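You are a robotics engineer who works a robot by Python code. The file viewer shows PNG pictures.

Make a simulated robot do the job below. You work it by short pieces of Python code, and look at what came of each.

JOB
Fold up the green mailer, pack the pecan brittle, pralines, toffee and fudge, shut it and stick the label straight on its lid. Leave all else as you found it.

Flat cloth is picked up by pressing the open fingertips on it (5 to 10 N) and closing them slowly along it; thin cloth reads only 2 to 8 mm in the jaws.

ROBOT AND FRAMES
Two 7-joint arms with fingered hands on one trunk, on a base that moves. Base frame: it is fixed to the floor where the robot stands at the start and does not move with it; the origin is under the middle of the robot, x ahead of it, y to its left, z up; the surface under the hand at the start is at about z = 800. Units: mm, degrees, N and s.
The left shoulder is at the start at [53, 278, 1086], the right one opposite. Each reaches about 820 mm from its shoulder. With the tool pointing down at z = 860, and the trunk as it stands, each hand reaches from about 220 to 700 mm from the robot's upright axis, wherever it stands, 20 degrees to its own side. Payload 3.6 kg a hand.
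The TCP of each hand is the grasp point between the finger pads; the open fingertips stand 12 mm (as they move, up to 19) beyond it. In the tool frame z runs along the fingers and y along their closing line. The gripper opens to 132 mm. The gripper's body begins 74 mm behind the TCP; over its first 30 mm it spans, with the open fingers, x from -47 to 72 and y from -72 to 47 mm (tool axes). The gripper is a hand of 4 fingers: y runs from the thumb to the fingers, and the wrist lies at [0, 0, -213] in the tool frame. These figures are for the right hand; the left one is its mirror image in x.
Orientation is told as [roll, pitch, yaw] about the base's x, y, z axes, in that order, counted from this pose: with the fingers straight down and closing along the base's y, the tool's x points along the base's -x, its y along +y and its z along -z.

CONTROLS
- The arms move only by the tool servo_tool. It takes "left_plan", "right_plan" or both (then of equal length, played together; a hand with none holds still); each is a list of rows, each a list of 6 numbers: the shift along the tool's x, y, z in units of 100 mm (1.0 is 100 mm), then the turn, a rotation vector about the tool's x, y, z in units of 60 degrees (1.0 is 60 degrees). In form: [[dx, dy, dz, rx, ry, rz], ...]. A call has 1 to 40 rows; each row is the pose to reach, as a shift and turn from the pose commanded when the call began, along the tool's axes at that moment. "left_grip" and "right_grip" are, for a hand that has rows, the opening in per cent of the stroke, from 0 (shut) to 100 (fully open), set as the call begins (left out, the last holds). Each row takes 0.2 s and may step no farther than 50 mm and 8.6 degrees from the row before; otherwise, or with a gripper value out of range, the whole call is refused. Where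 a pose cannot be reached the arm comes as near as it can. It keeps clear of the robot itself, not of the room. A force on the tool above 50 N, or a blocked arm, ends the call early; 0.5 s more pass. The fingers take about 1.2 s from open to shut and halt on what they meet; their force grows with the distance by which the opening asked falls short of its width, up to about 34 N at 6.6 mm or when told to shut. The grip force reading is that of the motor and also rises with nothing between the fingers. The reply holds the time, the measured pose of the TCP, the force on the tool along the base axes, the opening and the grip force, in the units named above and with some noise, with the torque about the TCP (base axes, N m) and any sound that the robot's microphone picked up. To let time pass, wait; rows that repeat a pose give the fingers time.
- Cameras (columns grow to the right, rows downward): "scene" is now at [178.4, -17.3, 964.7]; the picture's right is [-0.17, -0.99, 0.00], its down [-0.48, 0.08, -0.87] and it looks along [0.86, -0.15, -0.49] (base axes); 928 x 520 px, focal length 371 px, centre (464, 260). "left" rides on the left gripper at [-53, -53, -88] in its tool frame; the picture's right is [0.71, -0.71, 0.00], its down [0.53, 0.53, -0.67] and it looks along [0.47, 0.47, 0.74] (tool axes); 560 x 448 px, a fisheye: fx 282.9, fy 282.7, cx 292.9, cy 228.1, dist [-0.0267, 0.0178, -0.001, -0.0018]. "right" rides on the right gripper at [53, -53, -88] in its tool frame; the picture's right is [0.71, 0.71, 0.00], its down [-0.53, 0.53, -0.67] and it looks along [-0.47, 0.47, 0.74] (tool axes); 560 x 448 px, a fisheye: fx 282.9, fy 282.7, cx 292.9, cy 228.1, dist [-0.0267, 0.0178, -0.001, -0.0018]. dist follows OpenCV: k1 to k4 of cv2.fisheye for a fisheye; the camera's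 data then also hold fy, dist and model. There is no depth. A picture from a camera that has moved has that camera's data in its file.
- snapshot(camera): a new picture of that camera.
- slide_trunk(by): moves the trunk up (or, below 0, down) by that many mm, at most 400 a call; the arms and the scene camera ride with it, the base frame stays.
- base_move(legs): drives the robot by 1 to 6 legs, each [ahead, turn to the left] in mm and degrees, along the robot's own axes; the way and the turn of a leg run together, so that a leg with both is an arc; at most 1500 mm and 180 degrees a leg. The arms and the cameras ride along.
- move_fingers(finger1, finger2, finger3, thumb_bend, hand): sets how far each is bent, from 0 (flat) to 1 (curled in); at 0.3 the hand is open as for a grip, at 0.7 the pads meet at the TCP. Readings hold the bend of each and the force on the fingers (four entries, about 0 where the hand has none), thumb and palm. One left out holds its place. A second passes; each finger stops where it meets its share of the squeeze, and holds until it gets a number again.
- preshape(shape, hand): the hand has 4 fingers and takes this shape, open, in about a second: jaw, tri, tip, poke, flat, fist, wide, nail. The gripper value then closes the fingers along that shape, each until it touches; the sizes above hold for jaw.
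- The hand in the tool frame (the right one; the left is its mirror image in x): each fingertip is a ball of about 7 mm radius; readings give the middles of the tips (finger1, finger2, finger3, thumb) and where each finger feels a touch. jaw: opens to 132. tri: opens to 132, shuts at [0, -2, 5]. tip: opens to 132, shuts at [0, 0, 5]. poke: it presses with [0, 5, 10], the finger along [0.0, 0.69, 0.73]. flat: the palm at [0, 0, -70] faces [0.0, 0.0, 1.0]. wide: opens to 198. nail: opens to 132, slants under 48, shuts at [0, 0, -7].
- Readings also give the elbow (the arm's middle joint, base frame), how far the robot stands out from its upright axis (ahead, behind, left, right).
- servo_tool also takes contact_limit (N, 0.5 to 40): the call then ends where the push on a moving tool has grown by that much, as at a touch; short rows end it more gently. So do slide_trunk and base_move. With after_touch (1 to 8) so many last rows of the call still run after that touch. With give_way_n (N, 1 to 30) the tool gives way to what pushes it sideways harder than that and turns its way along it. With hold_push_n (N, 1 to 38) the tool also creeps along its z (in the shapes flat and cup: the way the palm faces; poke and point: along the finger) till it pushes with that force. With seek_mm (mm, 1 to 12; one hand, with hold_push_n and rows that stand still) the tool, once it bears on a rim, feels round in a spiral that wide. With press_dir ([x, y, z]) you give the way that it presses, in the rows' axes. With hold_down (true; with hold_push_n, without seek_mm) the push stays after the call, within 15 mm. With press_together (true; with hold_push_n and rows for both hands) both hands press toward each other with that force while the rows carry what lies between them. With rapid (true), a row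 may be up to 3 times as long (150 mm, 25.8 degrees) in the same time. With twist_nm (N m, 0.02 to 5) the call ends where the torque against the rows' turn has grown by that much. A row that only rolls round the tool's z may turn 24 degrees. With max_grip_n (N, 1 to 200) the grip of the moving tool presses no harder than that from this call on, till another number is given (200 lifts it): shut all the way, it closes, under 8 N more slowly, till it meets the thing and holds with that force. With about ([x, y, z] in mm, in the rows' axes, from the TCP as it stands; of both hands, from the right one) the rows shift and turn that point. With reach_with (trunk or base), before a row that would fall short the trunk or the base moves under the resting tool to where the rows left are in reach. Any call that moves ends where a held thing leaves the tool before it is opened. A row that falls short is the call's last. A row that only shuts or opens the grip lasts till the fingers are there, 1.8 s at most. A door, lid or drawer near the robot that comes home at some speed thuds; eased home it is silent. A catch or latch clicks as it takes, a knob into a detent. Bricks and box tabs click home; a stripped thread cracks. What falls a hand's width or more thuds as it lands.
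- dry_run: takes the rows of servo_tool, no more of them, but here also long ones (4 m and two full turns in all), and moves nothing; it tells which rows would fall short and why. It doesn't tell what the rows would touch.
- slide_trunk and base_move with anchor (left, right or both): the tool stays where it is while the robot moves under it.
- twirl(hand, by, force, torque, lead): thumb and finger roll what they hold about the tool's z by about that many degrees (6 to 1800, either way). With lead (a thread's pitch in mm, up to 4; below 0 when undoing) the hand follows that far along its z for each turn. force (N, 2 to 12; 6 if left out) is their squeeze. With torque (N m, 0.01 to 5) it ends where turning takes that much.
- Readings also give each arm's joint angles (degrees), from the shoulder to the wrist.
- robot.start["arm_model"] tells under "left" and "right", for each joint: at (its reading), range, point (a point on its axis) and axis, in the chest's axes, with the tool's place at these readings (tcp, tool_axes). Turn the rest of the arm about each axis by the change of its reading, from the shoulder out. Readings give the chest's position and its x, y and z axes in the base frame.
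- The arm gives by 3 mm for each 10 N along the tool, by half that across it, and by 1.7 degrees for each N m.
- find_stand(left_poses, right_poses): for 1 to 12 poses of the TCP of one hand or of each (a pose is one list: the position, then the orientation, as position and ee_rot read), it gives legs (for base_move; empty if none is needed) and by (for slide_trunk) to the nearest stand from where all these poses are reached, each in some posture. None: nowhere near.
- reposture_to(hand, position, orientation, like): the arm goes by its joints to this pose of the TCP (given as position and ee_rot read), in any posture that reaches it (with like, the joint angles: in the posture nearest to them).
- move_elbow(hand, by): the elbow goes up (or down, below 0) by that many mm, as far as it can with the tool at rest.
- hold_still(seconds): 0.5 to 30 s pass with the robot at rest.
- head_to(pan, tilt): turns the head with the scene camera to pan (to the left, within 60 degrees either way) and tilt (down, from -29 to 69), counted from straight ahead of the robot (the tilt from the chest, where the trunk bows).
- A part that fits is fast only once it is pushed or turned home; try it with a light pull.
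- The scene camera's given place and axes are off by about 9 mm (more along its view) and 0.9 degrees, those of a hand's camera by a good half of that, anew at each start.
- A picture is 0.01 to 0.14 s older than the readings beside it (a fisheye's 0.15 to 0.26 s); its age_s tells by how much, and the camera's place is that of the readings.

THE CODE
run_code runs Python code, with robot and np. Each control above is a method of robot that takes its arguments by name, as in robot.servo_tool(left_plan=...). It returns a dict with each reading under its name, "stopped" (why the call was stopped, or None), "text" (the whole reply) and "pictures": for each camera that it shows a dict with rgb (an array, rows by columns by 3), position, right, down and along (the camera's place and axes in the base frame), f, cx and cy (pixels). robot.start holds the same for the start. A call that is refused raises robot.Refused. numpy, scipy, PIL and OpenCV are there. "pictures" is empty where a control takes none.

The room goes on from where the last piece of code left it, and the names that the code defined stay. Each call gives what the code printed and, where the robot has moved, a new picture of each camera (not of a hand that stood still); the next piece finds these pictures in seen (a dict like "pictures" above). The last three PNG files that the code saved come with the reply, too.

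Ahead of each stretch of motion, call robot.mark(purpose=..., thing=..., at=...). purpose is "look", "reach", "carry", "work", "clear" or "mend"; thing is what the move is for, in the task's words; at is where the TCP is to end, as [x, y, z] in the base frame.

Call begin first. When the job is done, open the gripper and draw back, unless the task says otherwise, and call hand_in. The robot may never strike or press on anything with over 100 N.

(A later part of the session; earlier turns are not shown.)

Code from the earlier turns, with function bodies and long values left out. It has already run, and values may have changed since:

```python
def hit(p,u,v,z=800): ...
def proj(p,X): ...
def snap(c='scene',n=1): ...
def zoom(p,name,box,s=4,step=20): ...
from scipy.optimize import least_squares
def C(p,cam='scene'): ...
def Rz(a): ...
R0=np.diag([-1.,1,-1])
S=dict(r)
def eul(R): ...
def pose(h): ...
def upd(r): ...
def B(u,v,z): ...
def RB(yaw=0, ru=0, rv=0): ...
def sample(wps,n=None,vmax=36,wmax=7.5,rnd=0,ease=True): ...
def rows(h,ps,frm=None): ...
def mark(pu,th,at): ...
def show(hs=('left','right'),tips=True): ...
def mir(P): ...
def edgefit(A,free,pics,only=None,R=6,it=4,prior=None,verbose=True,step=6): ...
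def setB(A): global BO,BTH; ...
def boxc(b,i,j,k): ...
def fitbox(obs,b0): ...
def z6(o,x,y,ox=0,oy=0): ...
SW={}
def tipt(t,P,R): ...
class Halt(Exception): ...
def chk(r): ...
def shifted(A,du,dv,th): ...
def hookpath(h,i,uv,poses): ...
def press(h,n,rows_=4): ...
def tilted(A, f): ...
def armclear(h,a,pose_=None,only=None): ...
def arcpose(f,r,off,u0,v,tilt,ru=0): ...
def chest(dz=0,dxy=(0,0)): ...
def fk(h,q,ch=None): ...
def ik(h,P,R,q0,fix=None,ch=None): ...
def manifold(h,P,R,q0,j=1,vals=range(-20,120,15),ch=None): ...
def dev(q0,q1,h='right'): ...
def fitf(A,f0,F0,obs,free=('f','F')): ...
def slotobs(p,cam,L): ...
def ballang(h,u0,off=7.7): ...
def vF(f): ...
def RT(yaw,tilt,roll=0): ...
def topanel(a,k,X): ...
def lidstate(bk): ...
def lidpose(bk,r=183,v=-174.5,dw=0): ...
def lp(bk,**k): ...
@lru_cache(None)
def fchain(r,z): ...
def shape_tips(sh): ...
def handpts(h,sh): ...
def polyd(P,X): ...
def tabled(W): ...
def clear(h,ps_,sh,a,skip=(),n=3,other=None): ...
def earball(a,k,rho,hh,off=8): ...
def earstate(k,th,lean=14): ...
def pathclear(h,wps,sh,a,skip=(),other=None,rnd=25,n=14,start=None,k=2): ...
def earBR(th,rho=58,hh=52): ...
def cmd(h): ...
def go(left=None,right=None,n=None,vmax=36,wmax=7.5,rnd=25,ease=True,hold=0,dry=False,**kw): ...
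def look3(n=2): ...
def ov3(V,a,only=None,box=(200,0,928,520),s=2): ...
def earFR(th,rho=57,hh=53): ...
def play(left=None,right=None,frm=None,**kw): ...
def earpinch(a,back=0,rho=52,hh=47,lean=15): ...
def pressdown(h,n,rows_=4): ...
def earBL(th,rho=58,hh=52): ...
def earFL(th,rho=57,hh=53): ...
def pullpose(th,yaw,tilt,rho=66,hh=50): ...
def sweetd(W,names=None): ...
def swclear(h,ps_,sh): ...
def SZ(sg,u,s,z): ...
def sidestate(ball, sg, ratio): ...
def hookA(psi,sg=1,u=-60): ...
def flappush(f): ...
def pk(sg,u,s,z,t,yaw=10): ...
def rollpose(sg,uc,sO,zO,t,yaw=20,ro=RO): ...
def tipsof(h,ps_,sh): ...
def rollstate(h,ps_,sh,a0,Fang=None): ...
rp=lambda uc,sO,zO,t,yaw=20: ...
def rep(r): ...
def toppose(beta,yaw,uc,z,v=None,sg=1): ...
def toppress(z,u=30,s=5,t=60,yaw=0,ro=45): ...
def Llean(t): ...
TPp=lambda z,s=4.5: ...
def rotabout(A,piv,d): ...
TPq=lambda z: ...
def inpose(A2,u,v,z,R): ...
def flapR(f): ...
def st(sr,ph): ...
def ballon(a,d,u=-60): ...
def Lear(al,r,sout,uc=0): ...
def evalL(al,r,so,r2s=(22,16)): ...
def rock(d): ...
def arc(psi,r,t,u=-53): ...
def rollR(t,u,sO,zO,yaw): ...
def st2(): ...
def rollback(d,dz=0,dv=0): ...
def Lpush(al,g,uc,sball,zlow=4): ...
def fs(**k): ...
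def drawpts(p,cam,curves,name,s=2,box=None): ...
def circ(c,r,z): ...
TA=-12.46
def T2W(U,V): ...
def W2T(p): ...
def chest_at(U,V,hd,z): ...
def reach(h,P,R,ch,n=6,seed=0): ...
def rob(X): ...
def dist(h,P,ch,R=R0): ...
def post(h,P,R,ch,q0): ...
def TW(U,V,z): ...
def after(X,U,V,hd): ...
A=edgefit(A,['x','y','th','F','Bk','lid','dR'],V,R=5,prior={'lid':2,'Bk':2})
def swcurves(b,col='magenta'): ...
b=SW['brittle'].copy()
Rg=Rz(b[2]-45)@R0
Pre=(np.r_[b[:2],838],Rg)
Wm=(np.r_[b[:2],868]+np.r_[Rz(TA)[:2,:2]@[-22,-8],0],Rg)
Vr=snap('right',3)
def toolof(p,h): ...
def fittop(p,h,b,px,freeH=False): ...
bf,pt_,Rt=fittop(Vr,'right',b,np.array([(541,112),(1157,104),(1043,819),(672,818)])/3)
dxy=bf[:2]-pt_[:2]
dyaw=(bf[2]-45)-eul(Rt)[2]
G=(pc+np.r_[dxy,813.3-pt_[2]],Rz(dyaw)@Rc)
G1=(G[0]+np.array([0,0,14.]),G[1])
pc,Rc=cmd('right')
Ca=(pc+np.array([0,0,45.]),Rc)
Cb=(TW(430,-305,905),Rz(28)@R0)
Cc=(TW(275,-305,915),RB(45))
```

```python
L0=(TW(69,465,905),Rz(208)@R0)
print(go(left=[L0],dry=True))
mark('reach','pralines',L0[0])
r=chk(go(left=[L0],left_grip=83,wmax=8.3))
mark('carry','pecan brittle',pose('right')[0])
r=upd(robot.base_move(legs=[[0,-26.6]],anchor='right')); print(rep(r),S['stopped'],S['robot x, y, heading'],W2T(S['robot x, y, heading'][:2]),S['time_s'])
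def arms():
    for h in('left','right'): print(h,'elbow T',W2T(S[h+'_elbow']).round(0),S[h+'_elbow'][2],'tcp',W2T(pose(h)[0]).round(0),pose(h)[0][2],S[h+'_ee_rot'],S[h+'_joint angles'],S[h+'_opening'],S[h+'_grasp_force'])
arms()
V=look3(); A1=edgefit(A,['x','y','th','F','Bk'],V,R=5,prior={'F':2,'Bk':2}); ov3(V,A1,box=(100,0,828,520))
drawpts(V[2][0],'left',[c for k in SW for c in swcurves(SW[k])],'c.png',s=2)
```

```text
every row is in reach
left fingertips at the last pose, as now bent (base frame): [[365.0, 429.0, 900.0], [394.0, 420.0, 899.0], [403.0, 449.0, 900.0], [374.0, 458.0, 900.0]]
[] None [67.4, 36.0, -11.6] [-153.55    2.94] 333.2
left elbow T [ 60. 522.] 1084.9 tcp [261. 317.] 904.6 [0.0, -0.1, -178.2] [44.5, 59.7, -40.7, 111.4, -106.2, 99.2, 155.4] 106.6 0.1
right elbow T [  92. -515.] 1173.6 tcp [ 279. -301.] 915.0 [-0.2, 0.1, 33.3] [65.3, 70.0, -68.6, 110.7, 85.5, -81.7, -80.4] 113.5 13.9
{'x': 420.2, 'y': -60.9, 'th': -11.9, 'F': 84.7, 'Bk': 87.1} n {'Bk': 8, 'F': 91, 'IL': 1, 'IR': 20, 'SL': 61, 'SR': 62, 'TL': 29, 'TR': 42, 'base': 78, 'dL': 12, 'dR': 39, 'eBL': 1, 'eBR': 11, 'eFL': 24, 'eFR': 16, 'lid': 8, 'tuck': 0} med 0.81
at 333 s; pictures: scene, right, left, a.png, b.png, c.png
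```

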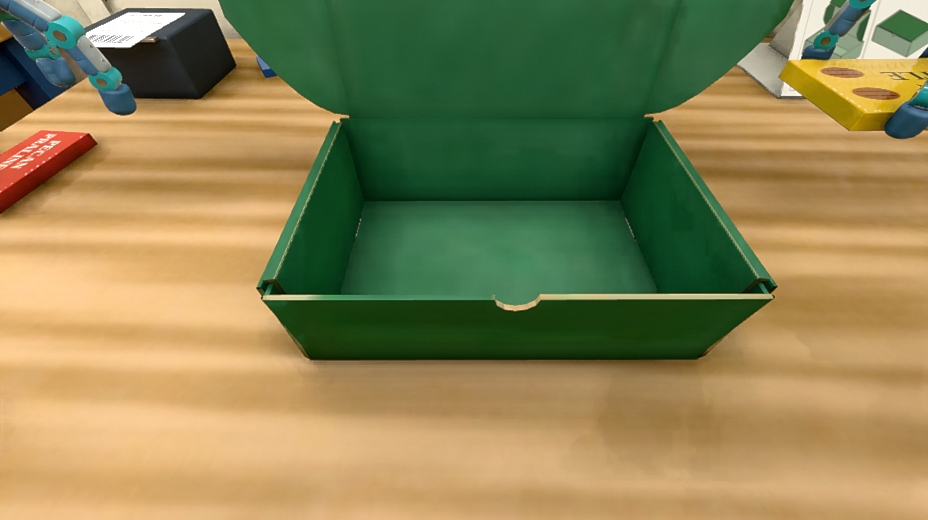

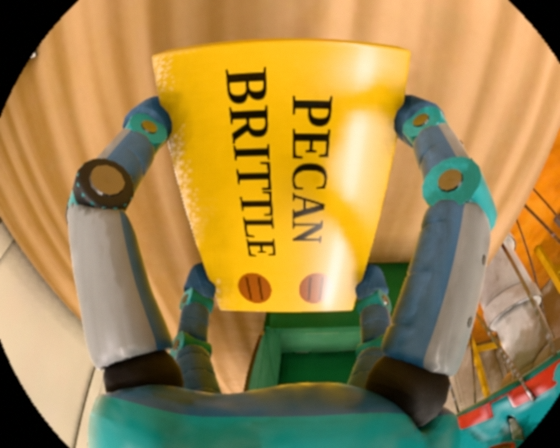

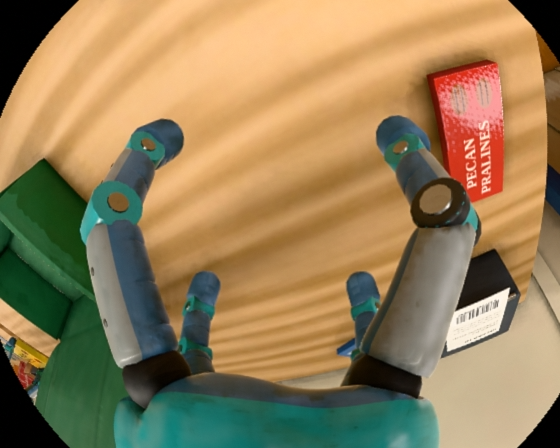

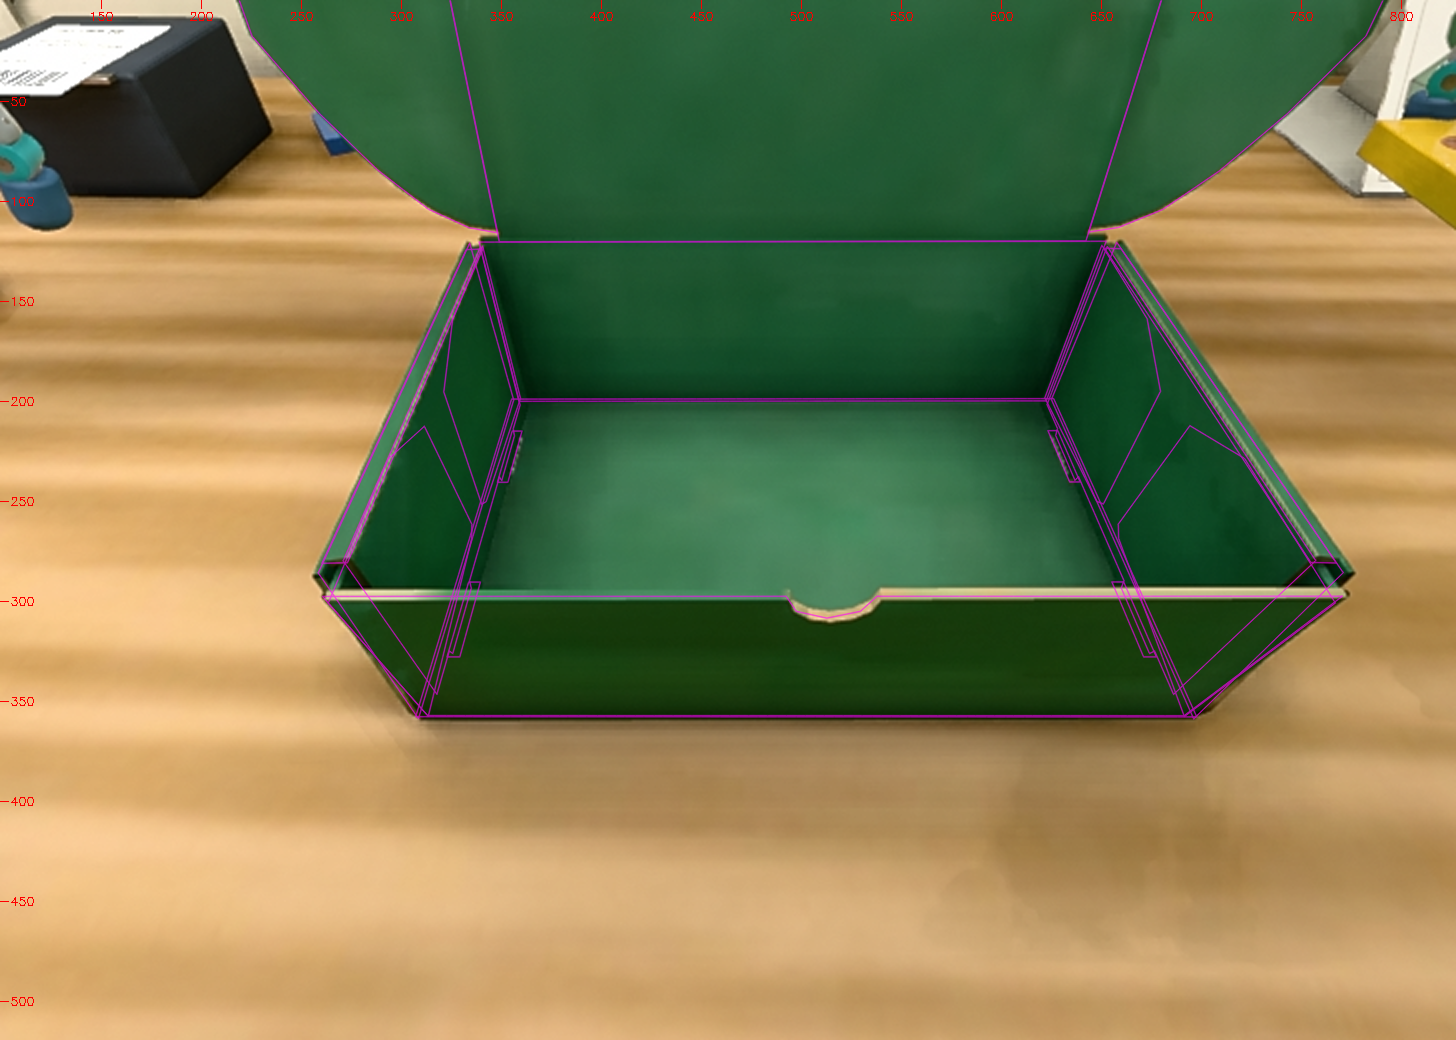

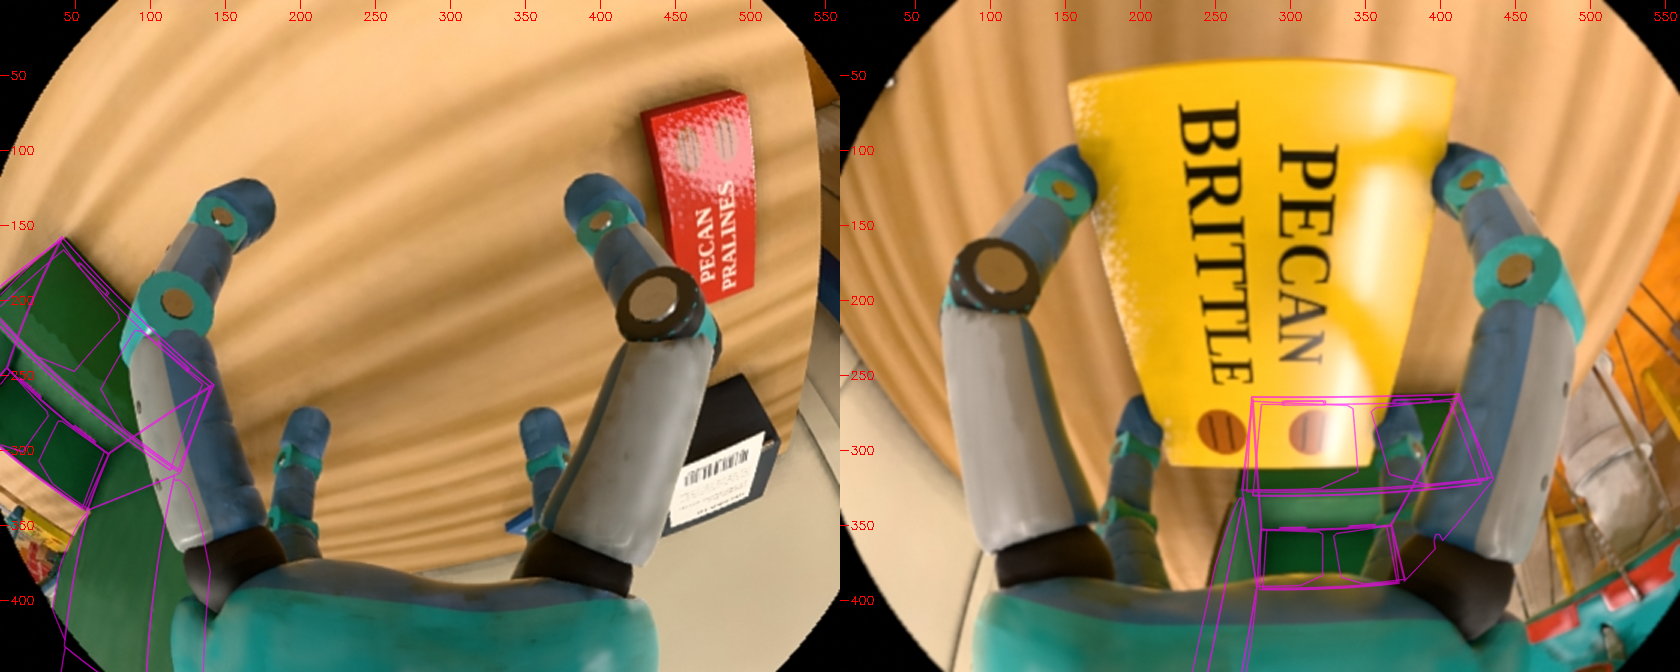

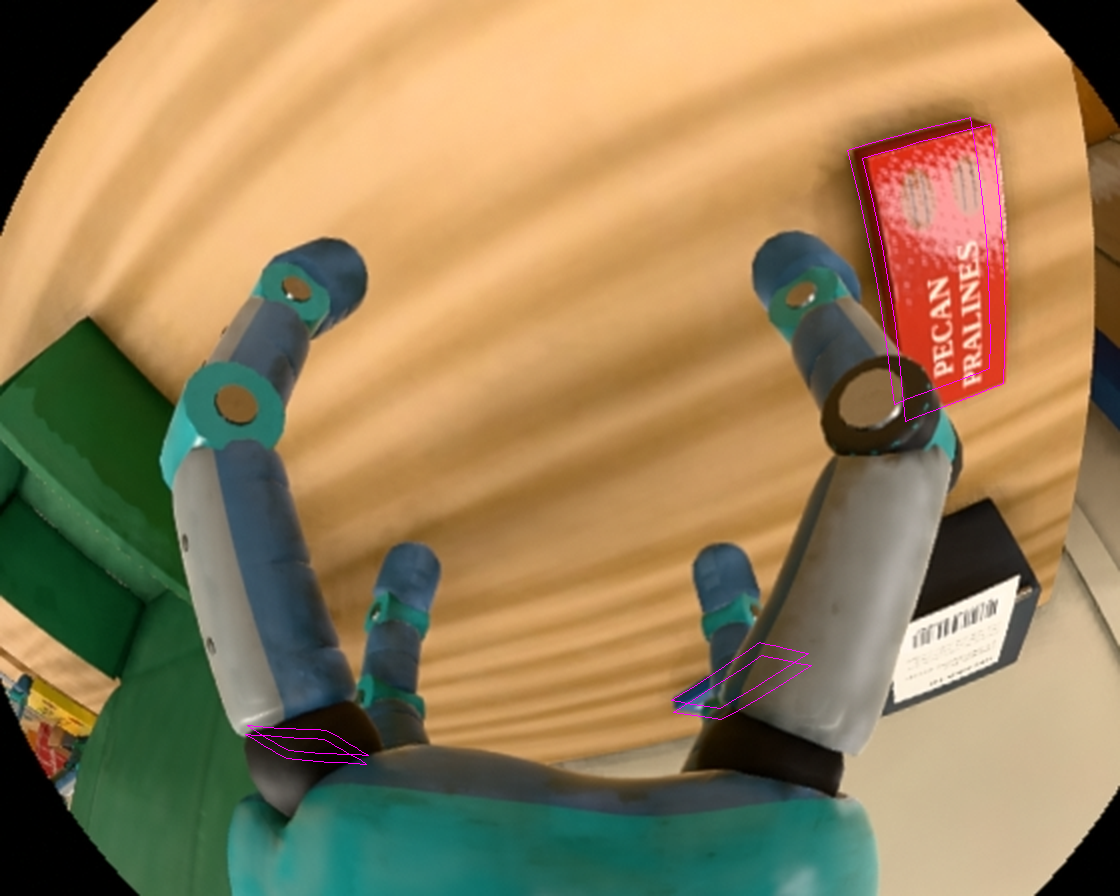

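```python
A=dict(A1,F=85.3,Bk=86); setB(A)
b=SW['pralines']; Rg=Rz(b[2]+45)@R0
PreL=(np.r_[b[:2],839],Rg); WmL=(np.r_[b[:2],872]+np.r_[Rz(TA)[:2,:2]@[-8,-20],0],Rg)
WR=[(B(14,-225,112),RB(45)),(B(5,-5,106),RB(45)),(B(5,0,60),RB(45)),(B(5,0,20),RB(45))]
pathclear('right',WR,86,A,n=10,k=2)
print(go(left=[WmL,PreL],right=WR,dry=True))
mark('carry','pecan brittle',B(5,0,14))
r=chk(go(left=[WmL,PreL],right=WR,vmax=34,rnd=22))
r=go(right=[(B(5,0,11),RB(45))],n=2,contact_limit=2.5); show(); arms()
Vl=snap('left',3)
drawpts(Vl,'left',swcurves(b),'a.png',s=3)
```

```text
0 [  41. -257.  114.] [(18.8, 'dR', 'f2l1'), (82.5, 'SR', 'tip1')]
  1 [  19. -227.  112.] [(15.3, 'dR', 'f2l1'), (53.8, 'SR', 'tip2')]
  2 [  13. -190.  111.] [(21.9, 'dR', 'f2l2'), (24.7, 'SR', 'tip1')]
  3 [  11. -153.  110.] [(20.9, 'IR', 'tip2'), (20.9, 'TR', 'tip2')]
  4 [   9. -115.  109.] [(23.5, 'dR', 'f3l2'), (26.5, 'lid', 'f2l2')]
  5 [  8. -77. 108.] [(15.9, 'IR', 'tip0'), (15.9, 'TR', 'tip0')]
  6 [  6. -40. 107.] [(29.2, 'lid', 'f2l2'), (33.8, 'Bk', 'tip3')]
  7 [ 5. -6. 94.] [(28.6, 'lid', 'f2l2'), (29.3, 'Bk', 'tip3')]
  8 [ 5. -1. 58.] [(24.0, 'Bk', 'f2l2'), (24.5, 'lid', 'f2l1')]
  9 [ 5. -0. 20.] [(6.2, 'base', 'tip0'), (8.0, 'table', 'tip0')]
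every row is in reach
left fingertips at the last pose, as now bent (base frame): [[582.0, 346.0, 834.0], [664.0, 320.0, 834.0], [691.0, 402.0, 835.0], [608.0, 429.0, 835.0]]
right fingertips at the last pose, as now bent (base frame): [[374.0, -95.0, 814.0], [391.0, -10.0, 814.0], [476.0, -28.0, 814.0], [459.0, -113.0, 814.0]]
t 338.3 stopped stopped in row 2 (right hand): the force on the tool changed by as much as was asked; the commanded pose now lies on the row's line, as far along as the tool got
left B [121.2 470.4  39.1] eulB [   0.     0.  -140.7] F_B [-0.6  0.6 -1. ] T [ 0.03 -0.    0.01] open 106.6 gf 0.1 ff [0.1, 0.0, 0.0, 0.0, 0.0, 0.0]
   tipsB [[73.8, 431.9, 34.3], [160.3, 423.3, 33.8], [168.7, 509.5, 34.6], [82.2, 518.4, 34.2]] j [41.0, 60.1, -39.1, 80.2, -109.7, 87.9, 149.4]
right B [ 3.4  0.3 15.2] eulB [ 0.1 -0.1 45.1] F_B [ 0.2  0.  -0.6] T [ 0.03 -0.04  0.02] open 112.5 gf 14.0 ff [13.3, 14.2, 14.4, 0.0, 13.8, 0.0]
   tipsB [[-40.2, -44.0, 9.2], [-40.7, 44.1, 9.5], [46.2, 43.6, 9.6], [47.6, -44.1, 9.0]] j [69.5, 22.0, -80.7, 97.0, 69.5, -82.2, -45.7]
   | right_touch: [[59.3, -3.7, 6.3], [-2.6, 58.8, 6.4], [-58.7, 2.4, 6.5], [3.3, -60.2, 3.6]] | stopped in row 2 (right hand): the force on the tool changed by as much as was asked; the commanded pose now lies on the row's line, as far along as the tool got
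left elbow T [ 48. 526.] 1075.4 tcp [329. 456.] 839.1 [0.0, 0.0, -152.6] [41.0, 60.1, -39.1, 80.2, -109.7, 87.9, 149.4] 106.6 0.1
right elbow T [ 188. -298.] 1081.9 tcp [215. -15.] 815.2 [0.1, -0.1, 33.2] [69.5, 22.0, -80.7, 97.0, 69.5, -82.2, -45.7] 112.5 14.0
at 338 s; pictures: scene, right, left, a.png
```

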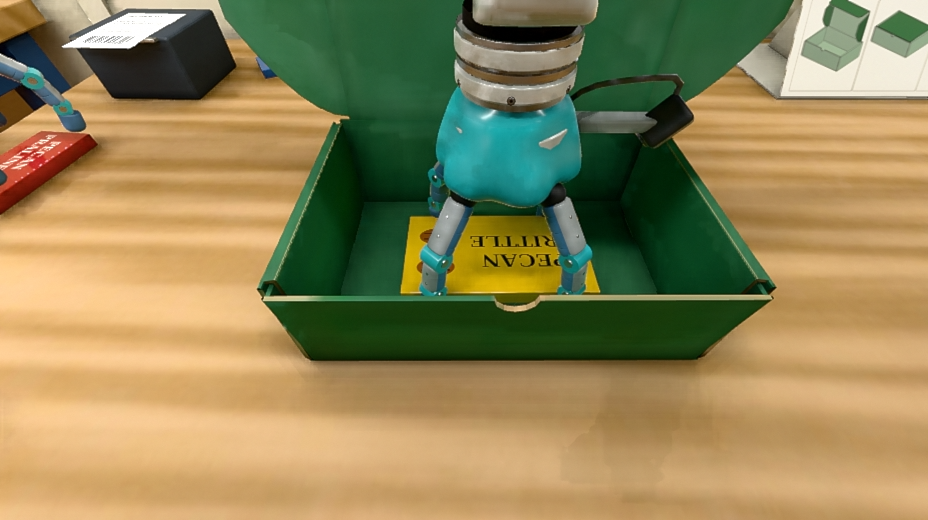

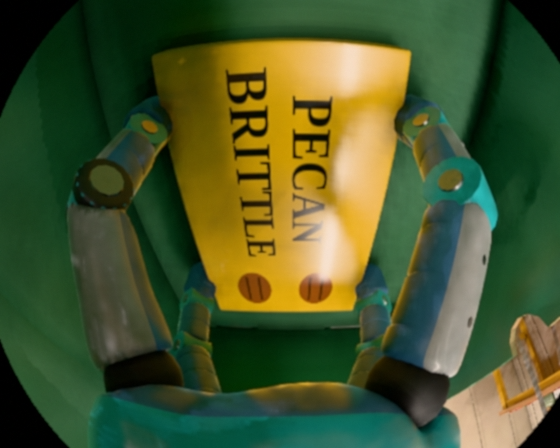

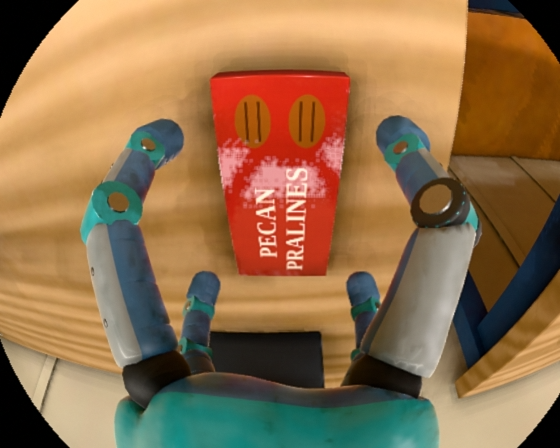

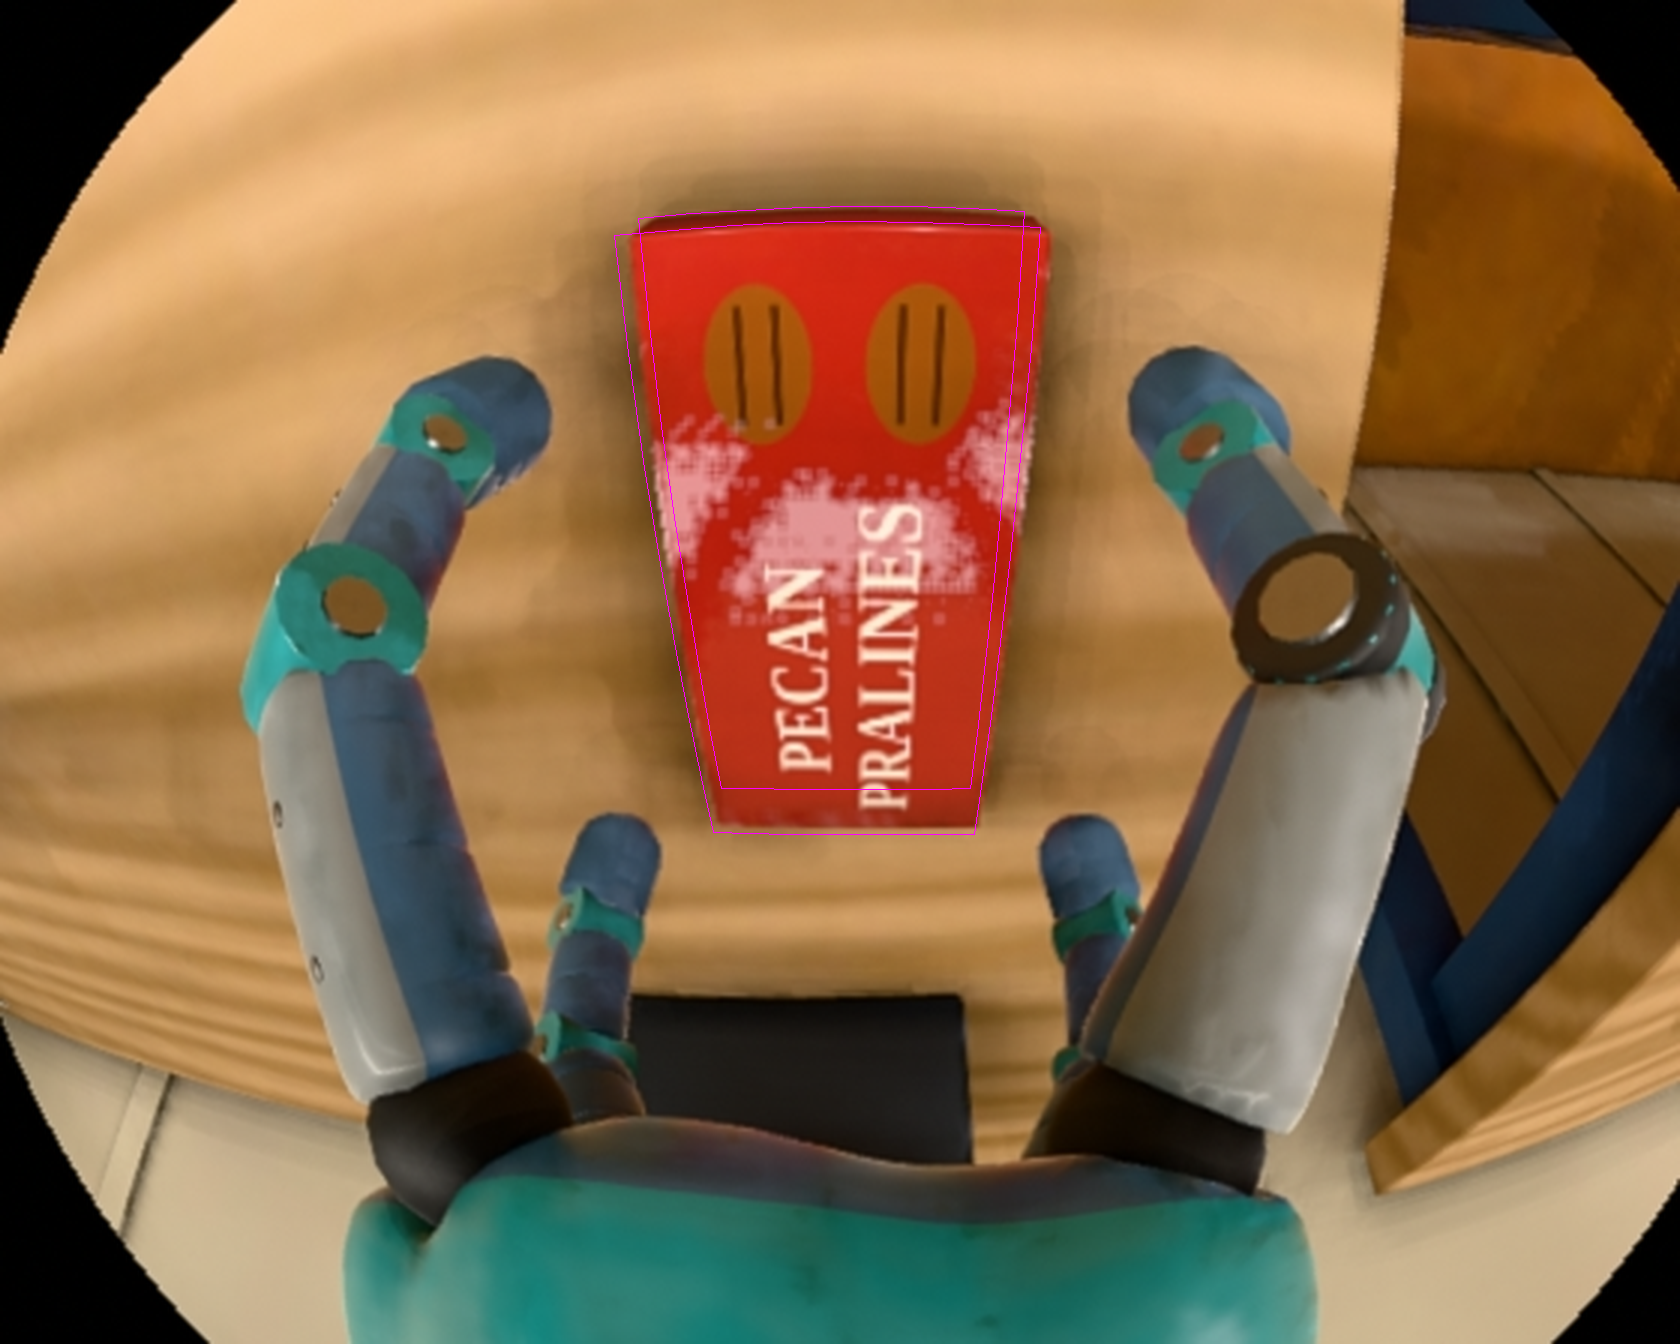

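```python
bf,pt_,Rt=fittop(Vl,'left',b,np.array([(633,236),(1050,231),(978,826),(714,823)])/3)
dxy=bf[:2]-pt_[:2]; dyaw=((bf[2]+45)-eul(Rt)[2]+180)%360-180; print(dxy,dyaw,pt_[2])
assert np.linalg.norm(dxy)<6 and abs(dyaw)<4
pl,Rl=pose('left'); G=(pl+np.r_[dxy,813.6-pt_[2]],Rz(dyaw)@Rl)
pr_,Rr=cmd('right')
Rup=(pr_+np.array([0,0,88.]),Rr)
mark('clear','pecan brittle',Rup[0])
r=chk(play(left=sample([(pl,Rl),G],5),right=[(pr_,Rr),(pr_+np.array([0,0,1.]),Rr)]+sample([(pr_,Rr),Rup],3),frm={'left':(pl,Rl),'right':(pr_,Rr)},right_grip=100)); show(('left',))
Rpark=(B(0,-265,165),RB(45))
mark('reach','pralines',G[0])
ps=sample([Rup,(B(2,-60,118),RB(45)),Rpark],7,rnd=20)
gl=cmd('left')
r=chk(play(left=[gl]*7,right=ps,frm={'left':gl,'right':Rup},left_grip=0,max_grip_n=14)); show()
```

```text
fit [636.2 375.3 161.6 122.6  56.8  -1.3] rms 0.52 tool [636.8 374.6 837.6] [  -0.    -0.  -152.7]
[-0.58  0.67] -0.7375217573835471 837.6498428016196
t 339.8 stopped None
left B [121.4 469.8  16.2] eulB [  -0.1   -0.1 -141.1] F_B [-0.2 -0.2 -0.9] T [-0.02 -0.   -0.02] open 106.6 gf 0.0 ff [0.0, 0.0, 0.0, 0.0, 0.1, 0.1]
   tipsB [[73.8, 431.6, 11.5], [160.2, 422.5, 10.8], [169.2, 508.6, 11.6], [82.7, 518.1, 11.4]] j [39.9, 58.4, -40.2, 78.0, -111.1, 85.3, 148.0]
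Traceback (most recent call last):
  File "code175", line 13, in <module>
    r=chk(play(left=[gl]*7,right=ps,frm={'left':gl,'right':Rup},left_grip=0,max_grip_n=14)); show()
          ~~~~^^^^^^^^^^^^^^^^^^^^^^^^^^^^^^^^^^^^^^^^^^^^^^^^^^^^^^^^^^^^^^^^^^^^^^^^^^^^
  File "code71", line 6, in play
    r=upd(robot.servo_tool(**{h+'_plan':rows(h,ps[i:i+m],frm[h]) for h,ps in PS.items()},**kw))
          ~~~~~~~~~~~~~~~~^^^^^^^^^^^^^^^^^^^^^^^^^^^^^^^^^^^^^^^^^^^^^^^^^^^^^^^^^^^^^^^^^^^^
Refused: row 3 steps farther than a row can; nothing moved
at 340 s; pictures: scene, right, left
```

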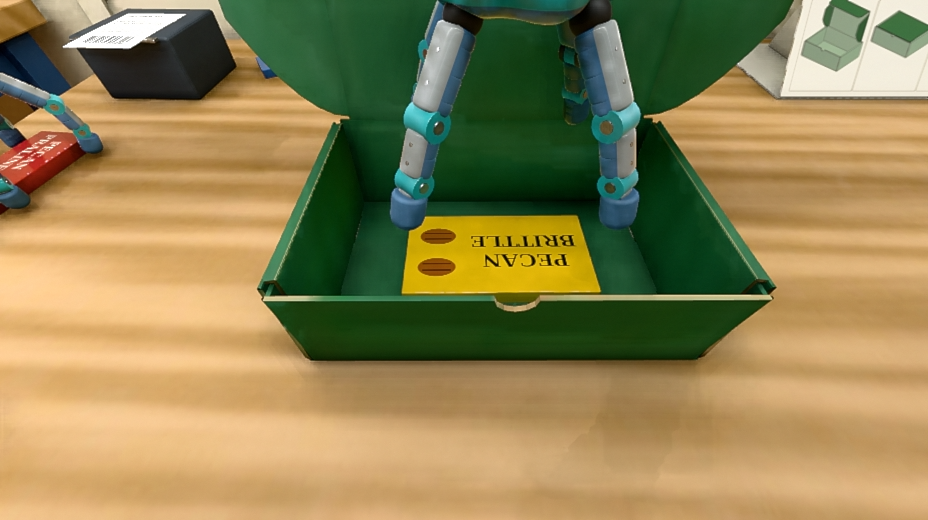

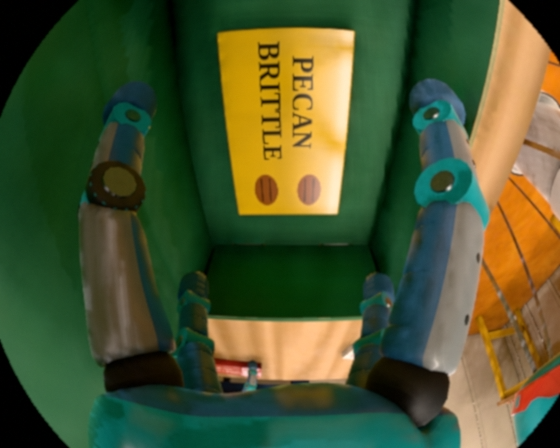

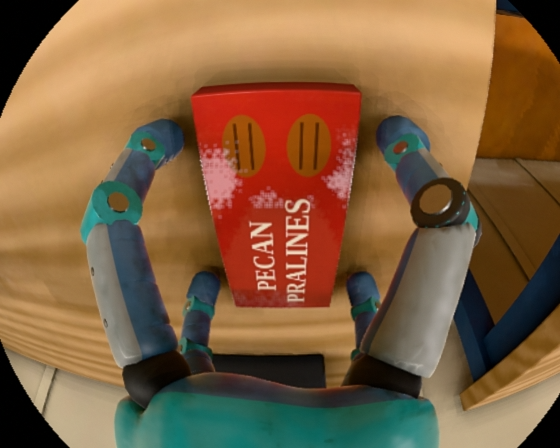

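```python
bf2,pt2,Rt2=fittop(seen['left'],'left',bf,np.array([(193,96),(361,92),(331,307),(235,306)]))
gl=cmd('left'); gl2=(gl[0]+np.array([0,0,-2.5]),gl[1]); rc=cmd('right')
ps=sample([rc,(B(2,-60,118),RB(45)),Rpark],9,rnd=20)
r=chk(play(left=[gl2]*9,right=ps,frm={'left':gl,'right':rc},left_grip=0,max_grip_n=14)); show()
```

```text
fit [636.2 375.7 161.9 122.1  56.2  -0.8] rms 0.83 tool [636.1 374.9 813.9] [  -0.    -0.2 -153.1]
t 342.1 stopped None
left B [122.1 470.   12.1] eulB [  -0.1   -0.2 -141.1] F_B [-0.  -1.4  1.1] T [-0.02  0.05  0.01] open 80.4 gf 14.6 ff [13.8, 12.4, 13.7, 0.1, 12.5, 0.0]
   tipsB [[87.9, 442.0, 7.2], [151.1, 434.4, 7.5], [158.1, 499.2, 5.5], [91.6, 508.2, 7.9]] j [39.7, 58.3, -40.3, 77.7, -111.1, 85.0, 147.9]
right B [  -1.6 -264.9  168.6] eulB [-0.3  0.1 44.6] F_B [-0.3  0.4  0.4] T [-0.04  0.01 -0.02] open 131.9 gf 0.1 ff [0.1, 0.0, 0.0, 0.0, 0.0, 0.0]
   tipsB [[-53.2, -316.6, 163.4], [-52.5, -213.2, 162.9], [50.1, -213.6, 163.1], [49.4, -316.7, 162.5]] j [65.6, 75.6, -61.3, 127.5, 90.3, -87.5, -68.3]
   | left_touch: [[-43.0, -3.4, 5.6], [3.2, 44.1, 5.4], [43.6, 2.9, 5.2], [-3.0, -46.6, 4.8]]
at 342 s; pictures: scene, right, left
```

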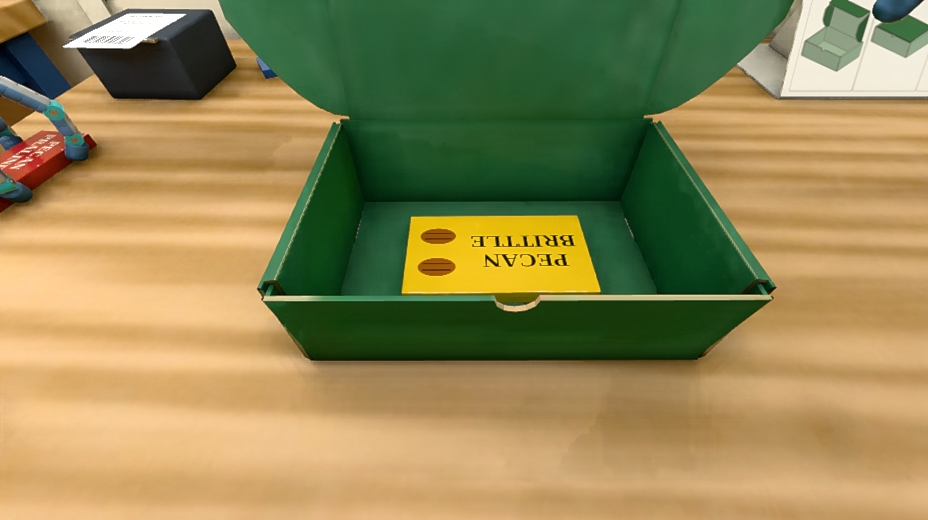

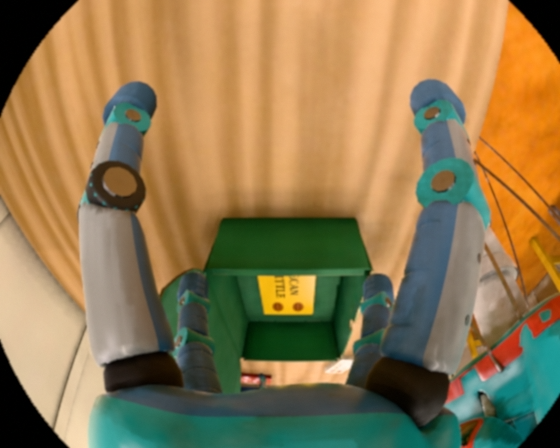

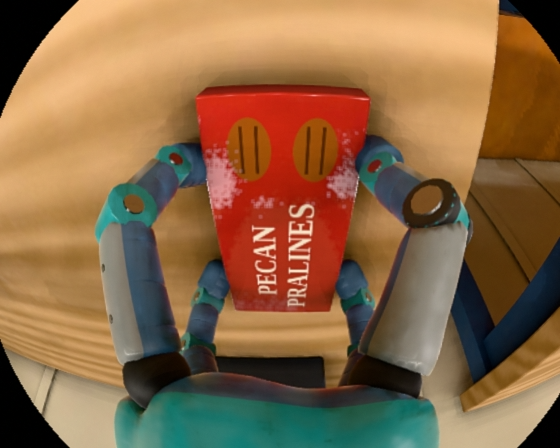

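```python
pl,Rl=cmd('left')
WL=[(pl+np.array([0,0,55.]),Rl),(B(18,235,112),RB(165)),(B(5,5,108),RB(135)),(B(5,0,70),RB(135)),(B(5,0,32),RB(135))]
pathclear('left',WL,60,A,n=14,k=2)
print(go(left=WL,dry=True))
mark('carry','pralines',B(5,0,26))
r=chk(go(left=WL,vmax=38,rnd=25)); print(S['left_wrist_force'])
r=go(left=[(B(5,0,21),RB(135))],n=3,contact_limit=2.5); show(('left',)); arms()
```

```text
0 [121. 468.  55.] [(42.9, 'table', 'tip2'), (231.7, 'dL', 'wrist')]
  1 [106. 435.  74.] [(61.7, 'table', 'tip2'), (196.8, 'dL', 'f1l1')]
  2 [ 89. 396.  81.] [(69.2, 'table', 'tip2'), (149.7, 'dL', 'f1l1')]
  3 [ 72. 357.  89.] [(76.7, 'table', 'tip2'), (107.1, 'dL', 'f1l1')]
  4 [ 55. 318.  96.] [(74.6, 'dL', 'f1l1'), (84.2, 'table', 'tip2')]
  5 [ 37. 279. 104.] [(64.4, 'dL', 'f1l1'), (91.6, 'table', 'tip2')]
  6 [ 21. 239. 110.] [(35.3, 'dL', 'f2l1'), (62.4, 'SL', 'f1l2')]
  7 [ 16. 196. 111.] [(15.3, 'dL', 'f2l1'), (29.5, 'SL', 'tip1')]
  8 [ 13. 153. 111.] [(19.1, 'dL', 'f2l1'), (19.3, 'SL', 'tip2')]
  9 [ 11. 110. 110.] [(18.9, 'SL', 'tip0'), (18.9, 'TL', 'tip0')]
  10 [  8.  67. 109.] [(21.9, 'IL', 'tip3'), (21.9, 'TL', 'tip3')]
  11 [  6.  23. 108.] [(35.2, 'lid', 'f2l1'), (43.8, 'Bk', 'tip2')]
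  12 [ 5.  1. 75.] [(32.9, 'lid', 'f2l1'), (33.1, 'Bk', 'f2l2')]
  13 [ 5. -0. 32.] [(18.2, 'base', 'tip0'), (20.0, 'table', 'tip0')]
every row is in reach
left fingertips at the last pose, as now bent (base frame): [[398.0, -23.0, 826.0], [383.0, -84.0, 826.0], [447.0, -99.0, 826.0], [463.0, -33.0, 826.0]]
[0.0, -0.1, -0.7]
t 347.4 stopped stopped in row 3 (left hand): the force on the tool changed by as much as was asked; the commanded pose now lies on the row's line, as far along as the tool got
left B [ 1.7  1.2 28.7] eulB [ -0.1   0.  134.9] F_B [0.7 0.5 1.9] T [ 0.01  0.05 -0.03] open 79.9 gf 14.4 ff [15.3, 14.5, 15.0, 0.0, 13.1, 0.0]
   tipsB [[-29.7, 32.3, 23.6], [-30.7, -31.3, 24.1], [33.9, -30.8, 23.8], [36.6, 35.5, 24.5]] j [66.6, 12.8, -73.0, 90.3, -114.9, 90.3, 132.0]
   | left_touch: [[-41.7, -1.7, 6.3], [3.1, 44.8, 4.0], [44.0, 1.6, 5.0], [-3.1, -46.3, 5.0]] | stopped in row 3 (left hand): the force on the tool changed by as much as was asked; the commanded pose now lies on the row's line, as far along as the tool got
left elbow T [169. 272.] 1053.8 tcp [214. -14.] 828.7 [-0.1, 0.0, 123.0] [66.6, 12.8, -73.0, 90.3, -114.9, 90.3, 132.0] 79.9 14.4
right elbow T [  73. -533.] 1198.2 tcp [ 213. -280.] 968.7 [-0.4, 0.1, 32.7] [67.0, 76.0, -62.9, 127.5, 90.7, -86.8, -68.2] 131.9 0.0
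at 347 s; pictures: scene, left
```

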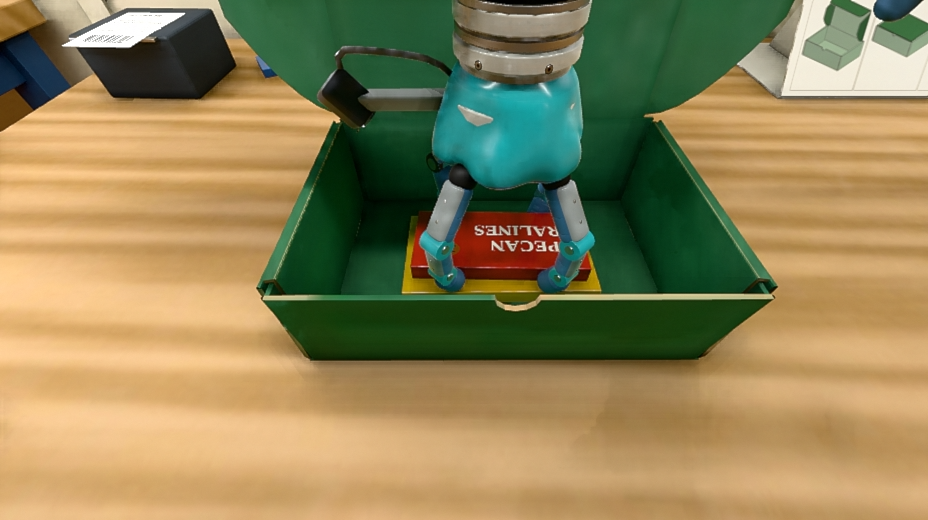

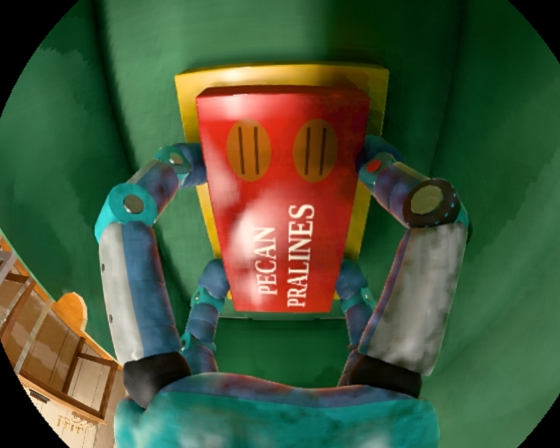

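```python
PS1=snap('scene',4)
zoom(PS1,'a.png',(40,0,280,120),s=7,step=10)
PLlab=V[2][0]
zoom(PLlab,'b.png',(420,235,540,375),s=8,step=10)
```

```text
at 347 s; pictures: a.png, b.png
```

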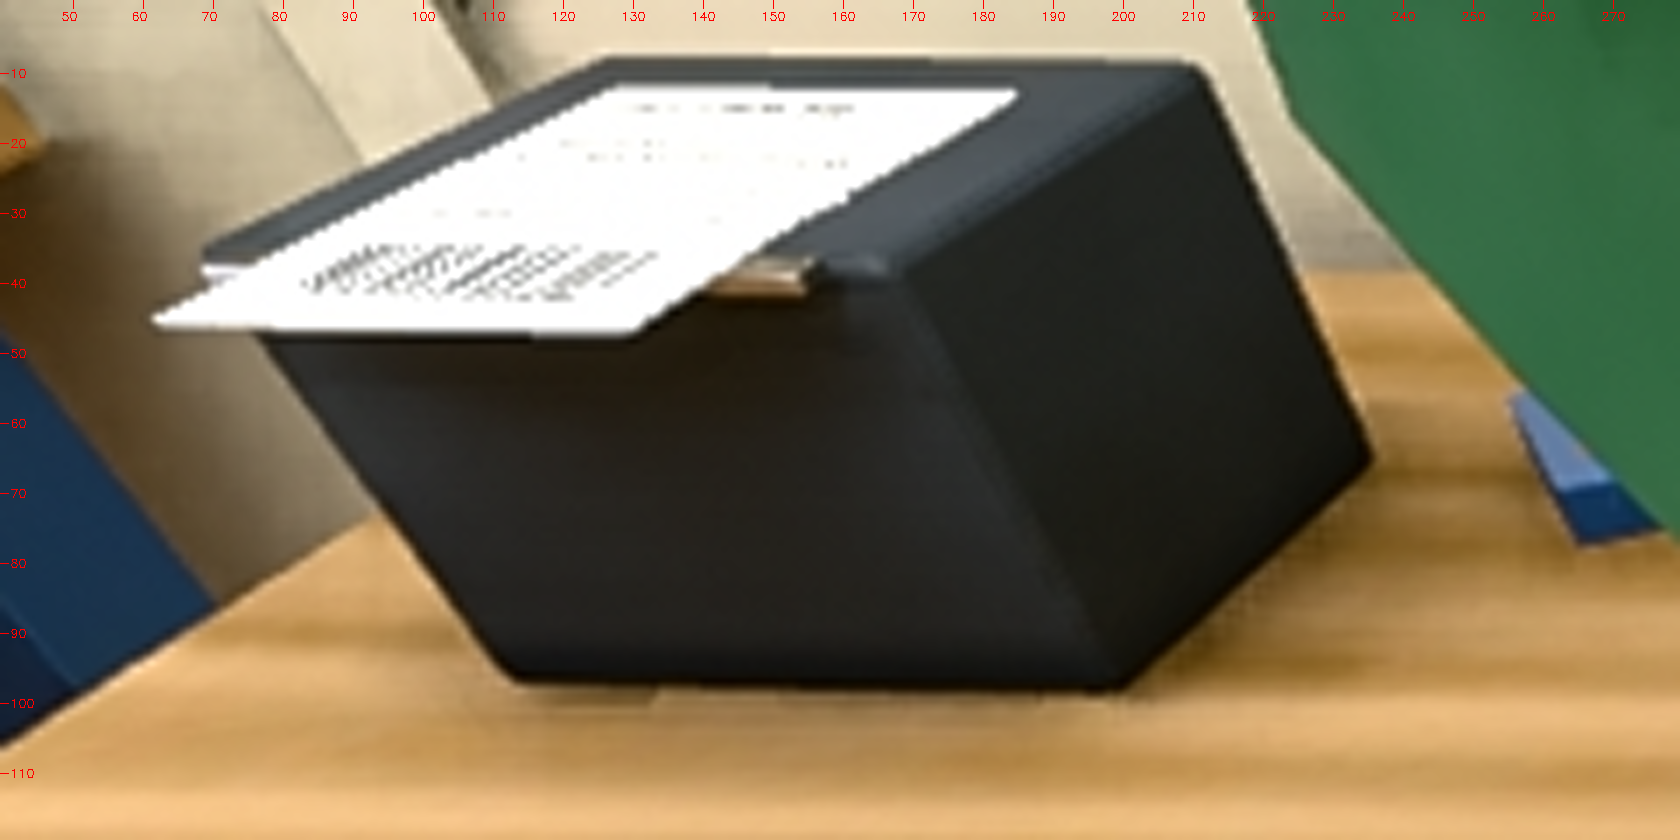

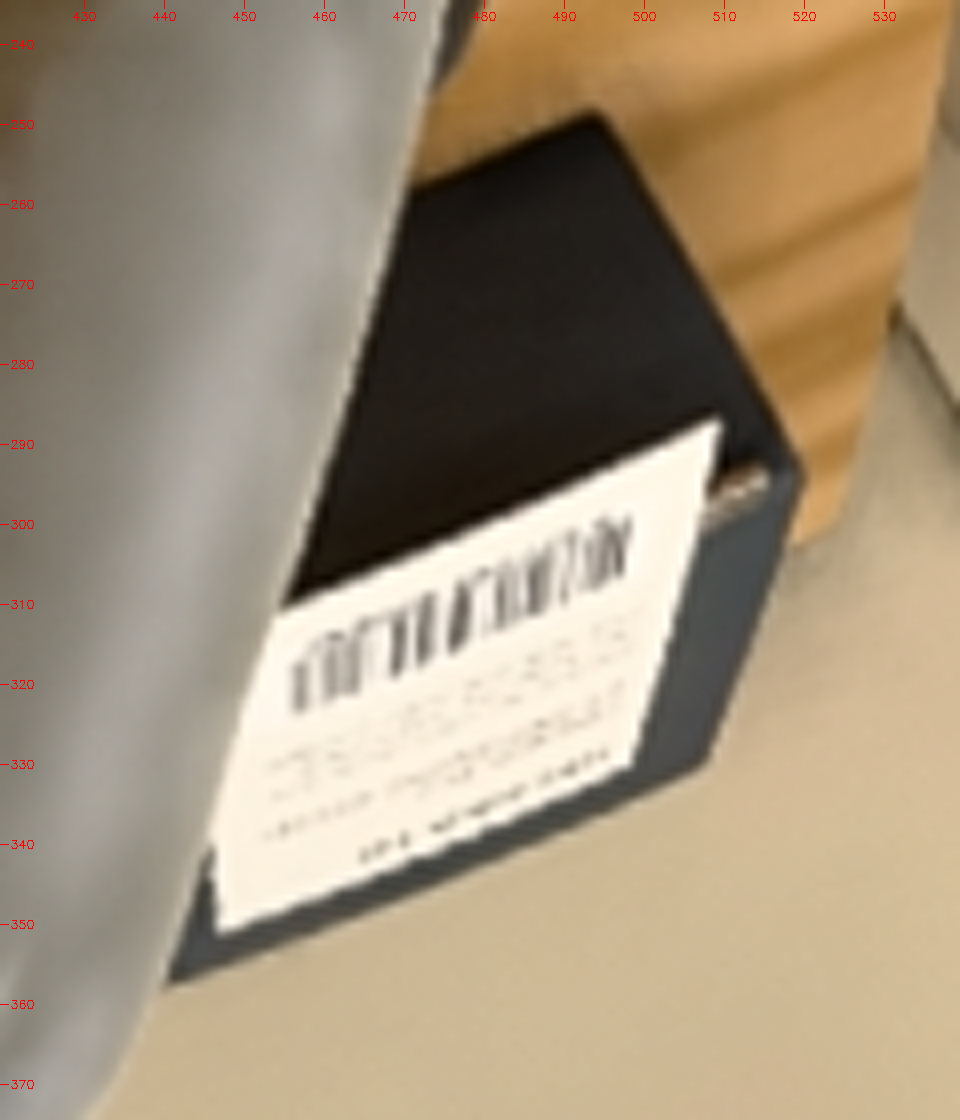

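```python
def tri(obs):
    s=least_squares(lambda X:np.concatenate([proj(C(p,c),X)-np.array(uv) for p,c,uv in obs]),[780,300,880]); return s.x,np.abs(s.fun).max().round(1)
def tf(X): return np.r_[W2T(X),X[2]].round(1)
qs=C(PS1)
for nm,uv in(('FL',(112,97)),('FR',(200,98.5)),('BR',(236,65.5))): print(nm,tf(hit(qs,*uv,800)))
for nm,a_,b_ in(('label FL',(60.5,45.5),(510,287)),('label BL',(127,11.8),(498.6,330)),('label BR',(186,12.6),(446.5,351.5)),('block top BL',(126,8),(508,330.5)),('block top BR',(211,9),(440,358))):
    X,e=tri([(PS1,'scene',a_),(PLlab,'left',b_)]); print(nm,tf(X),e)
for z in(880,885,890):
    print(z,[tf(hit(qs,*uv,z)).tolist() for uv in((60.5,45.5),(130.5,47.3),(186,12.6),(127,11.8),(168,38))])
```

```text
FL [500.7 479.  800. ]
FR [497.2 360.1 800. ]
BR [604.6 357.6 800. ]
label FL [459.9 455.5 875.3] 0.6
label BL [575.  452.3 876.2] 1.1
label BR [574.6 375.2 875.6] 1.0
block top BL [601.  471.1 874.2] 0.5
block top BR [614.4 364.2 869.3] 1.0
880 [[448.0, 442.8, 880.0], [443.2, 364.6, 880.0], [561.6, 366.0, 880.0], [564.6, 443.2, 880.0], [471.0, 339.8, 880.0]]
885 [[433.2, 427.7, 885.0], [428.6, 352.2, 885.0], [542.8, 353.6, 885.0], [545.8, 428.1, 885.0], [455.4, 328.3, 885.0]]
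890 [[418.4, 412.7, 890.0], [413.9, 339.9, 890.0], [524.1, 341.2, 890.0], [527.0, 413.1, 890.0], [439.8, 316.8, 890.0]]
at 347 s; pictures: none, as the robot has not moved
```

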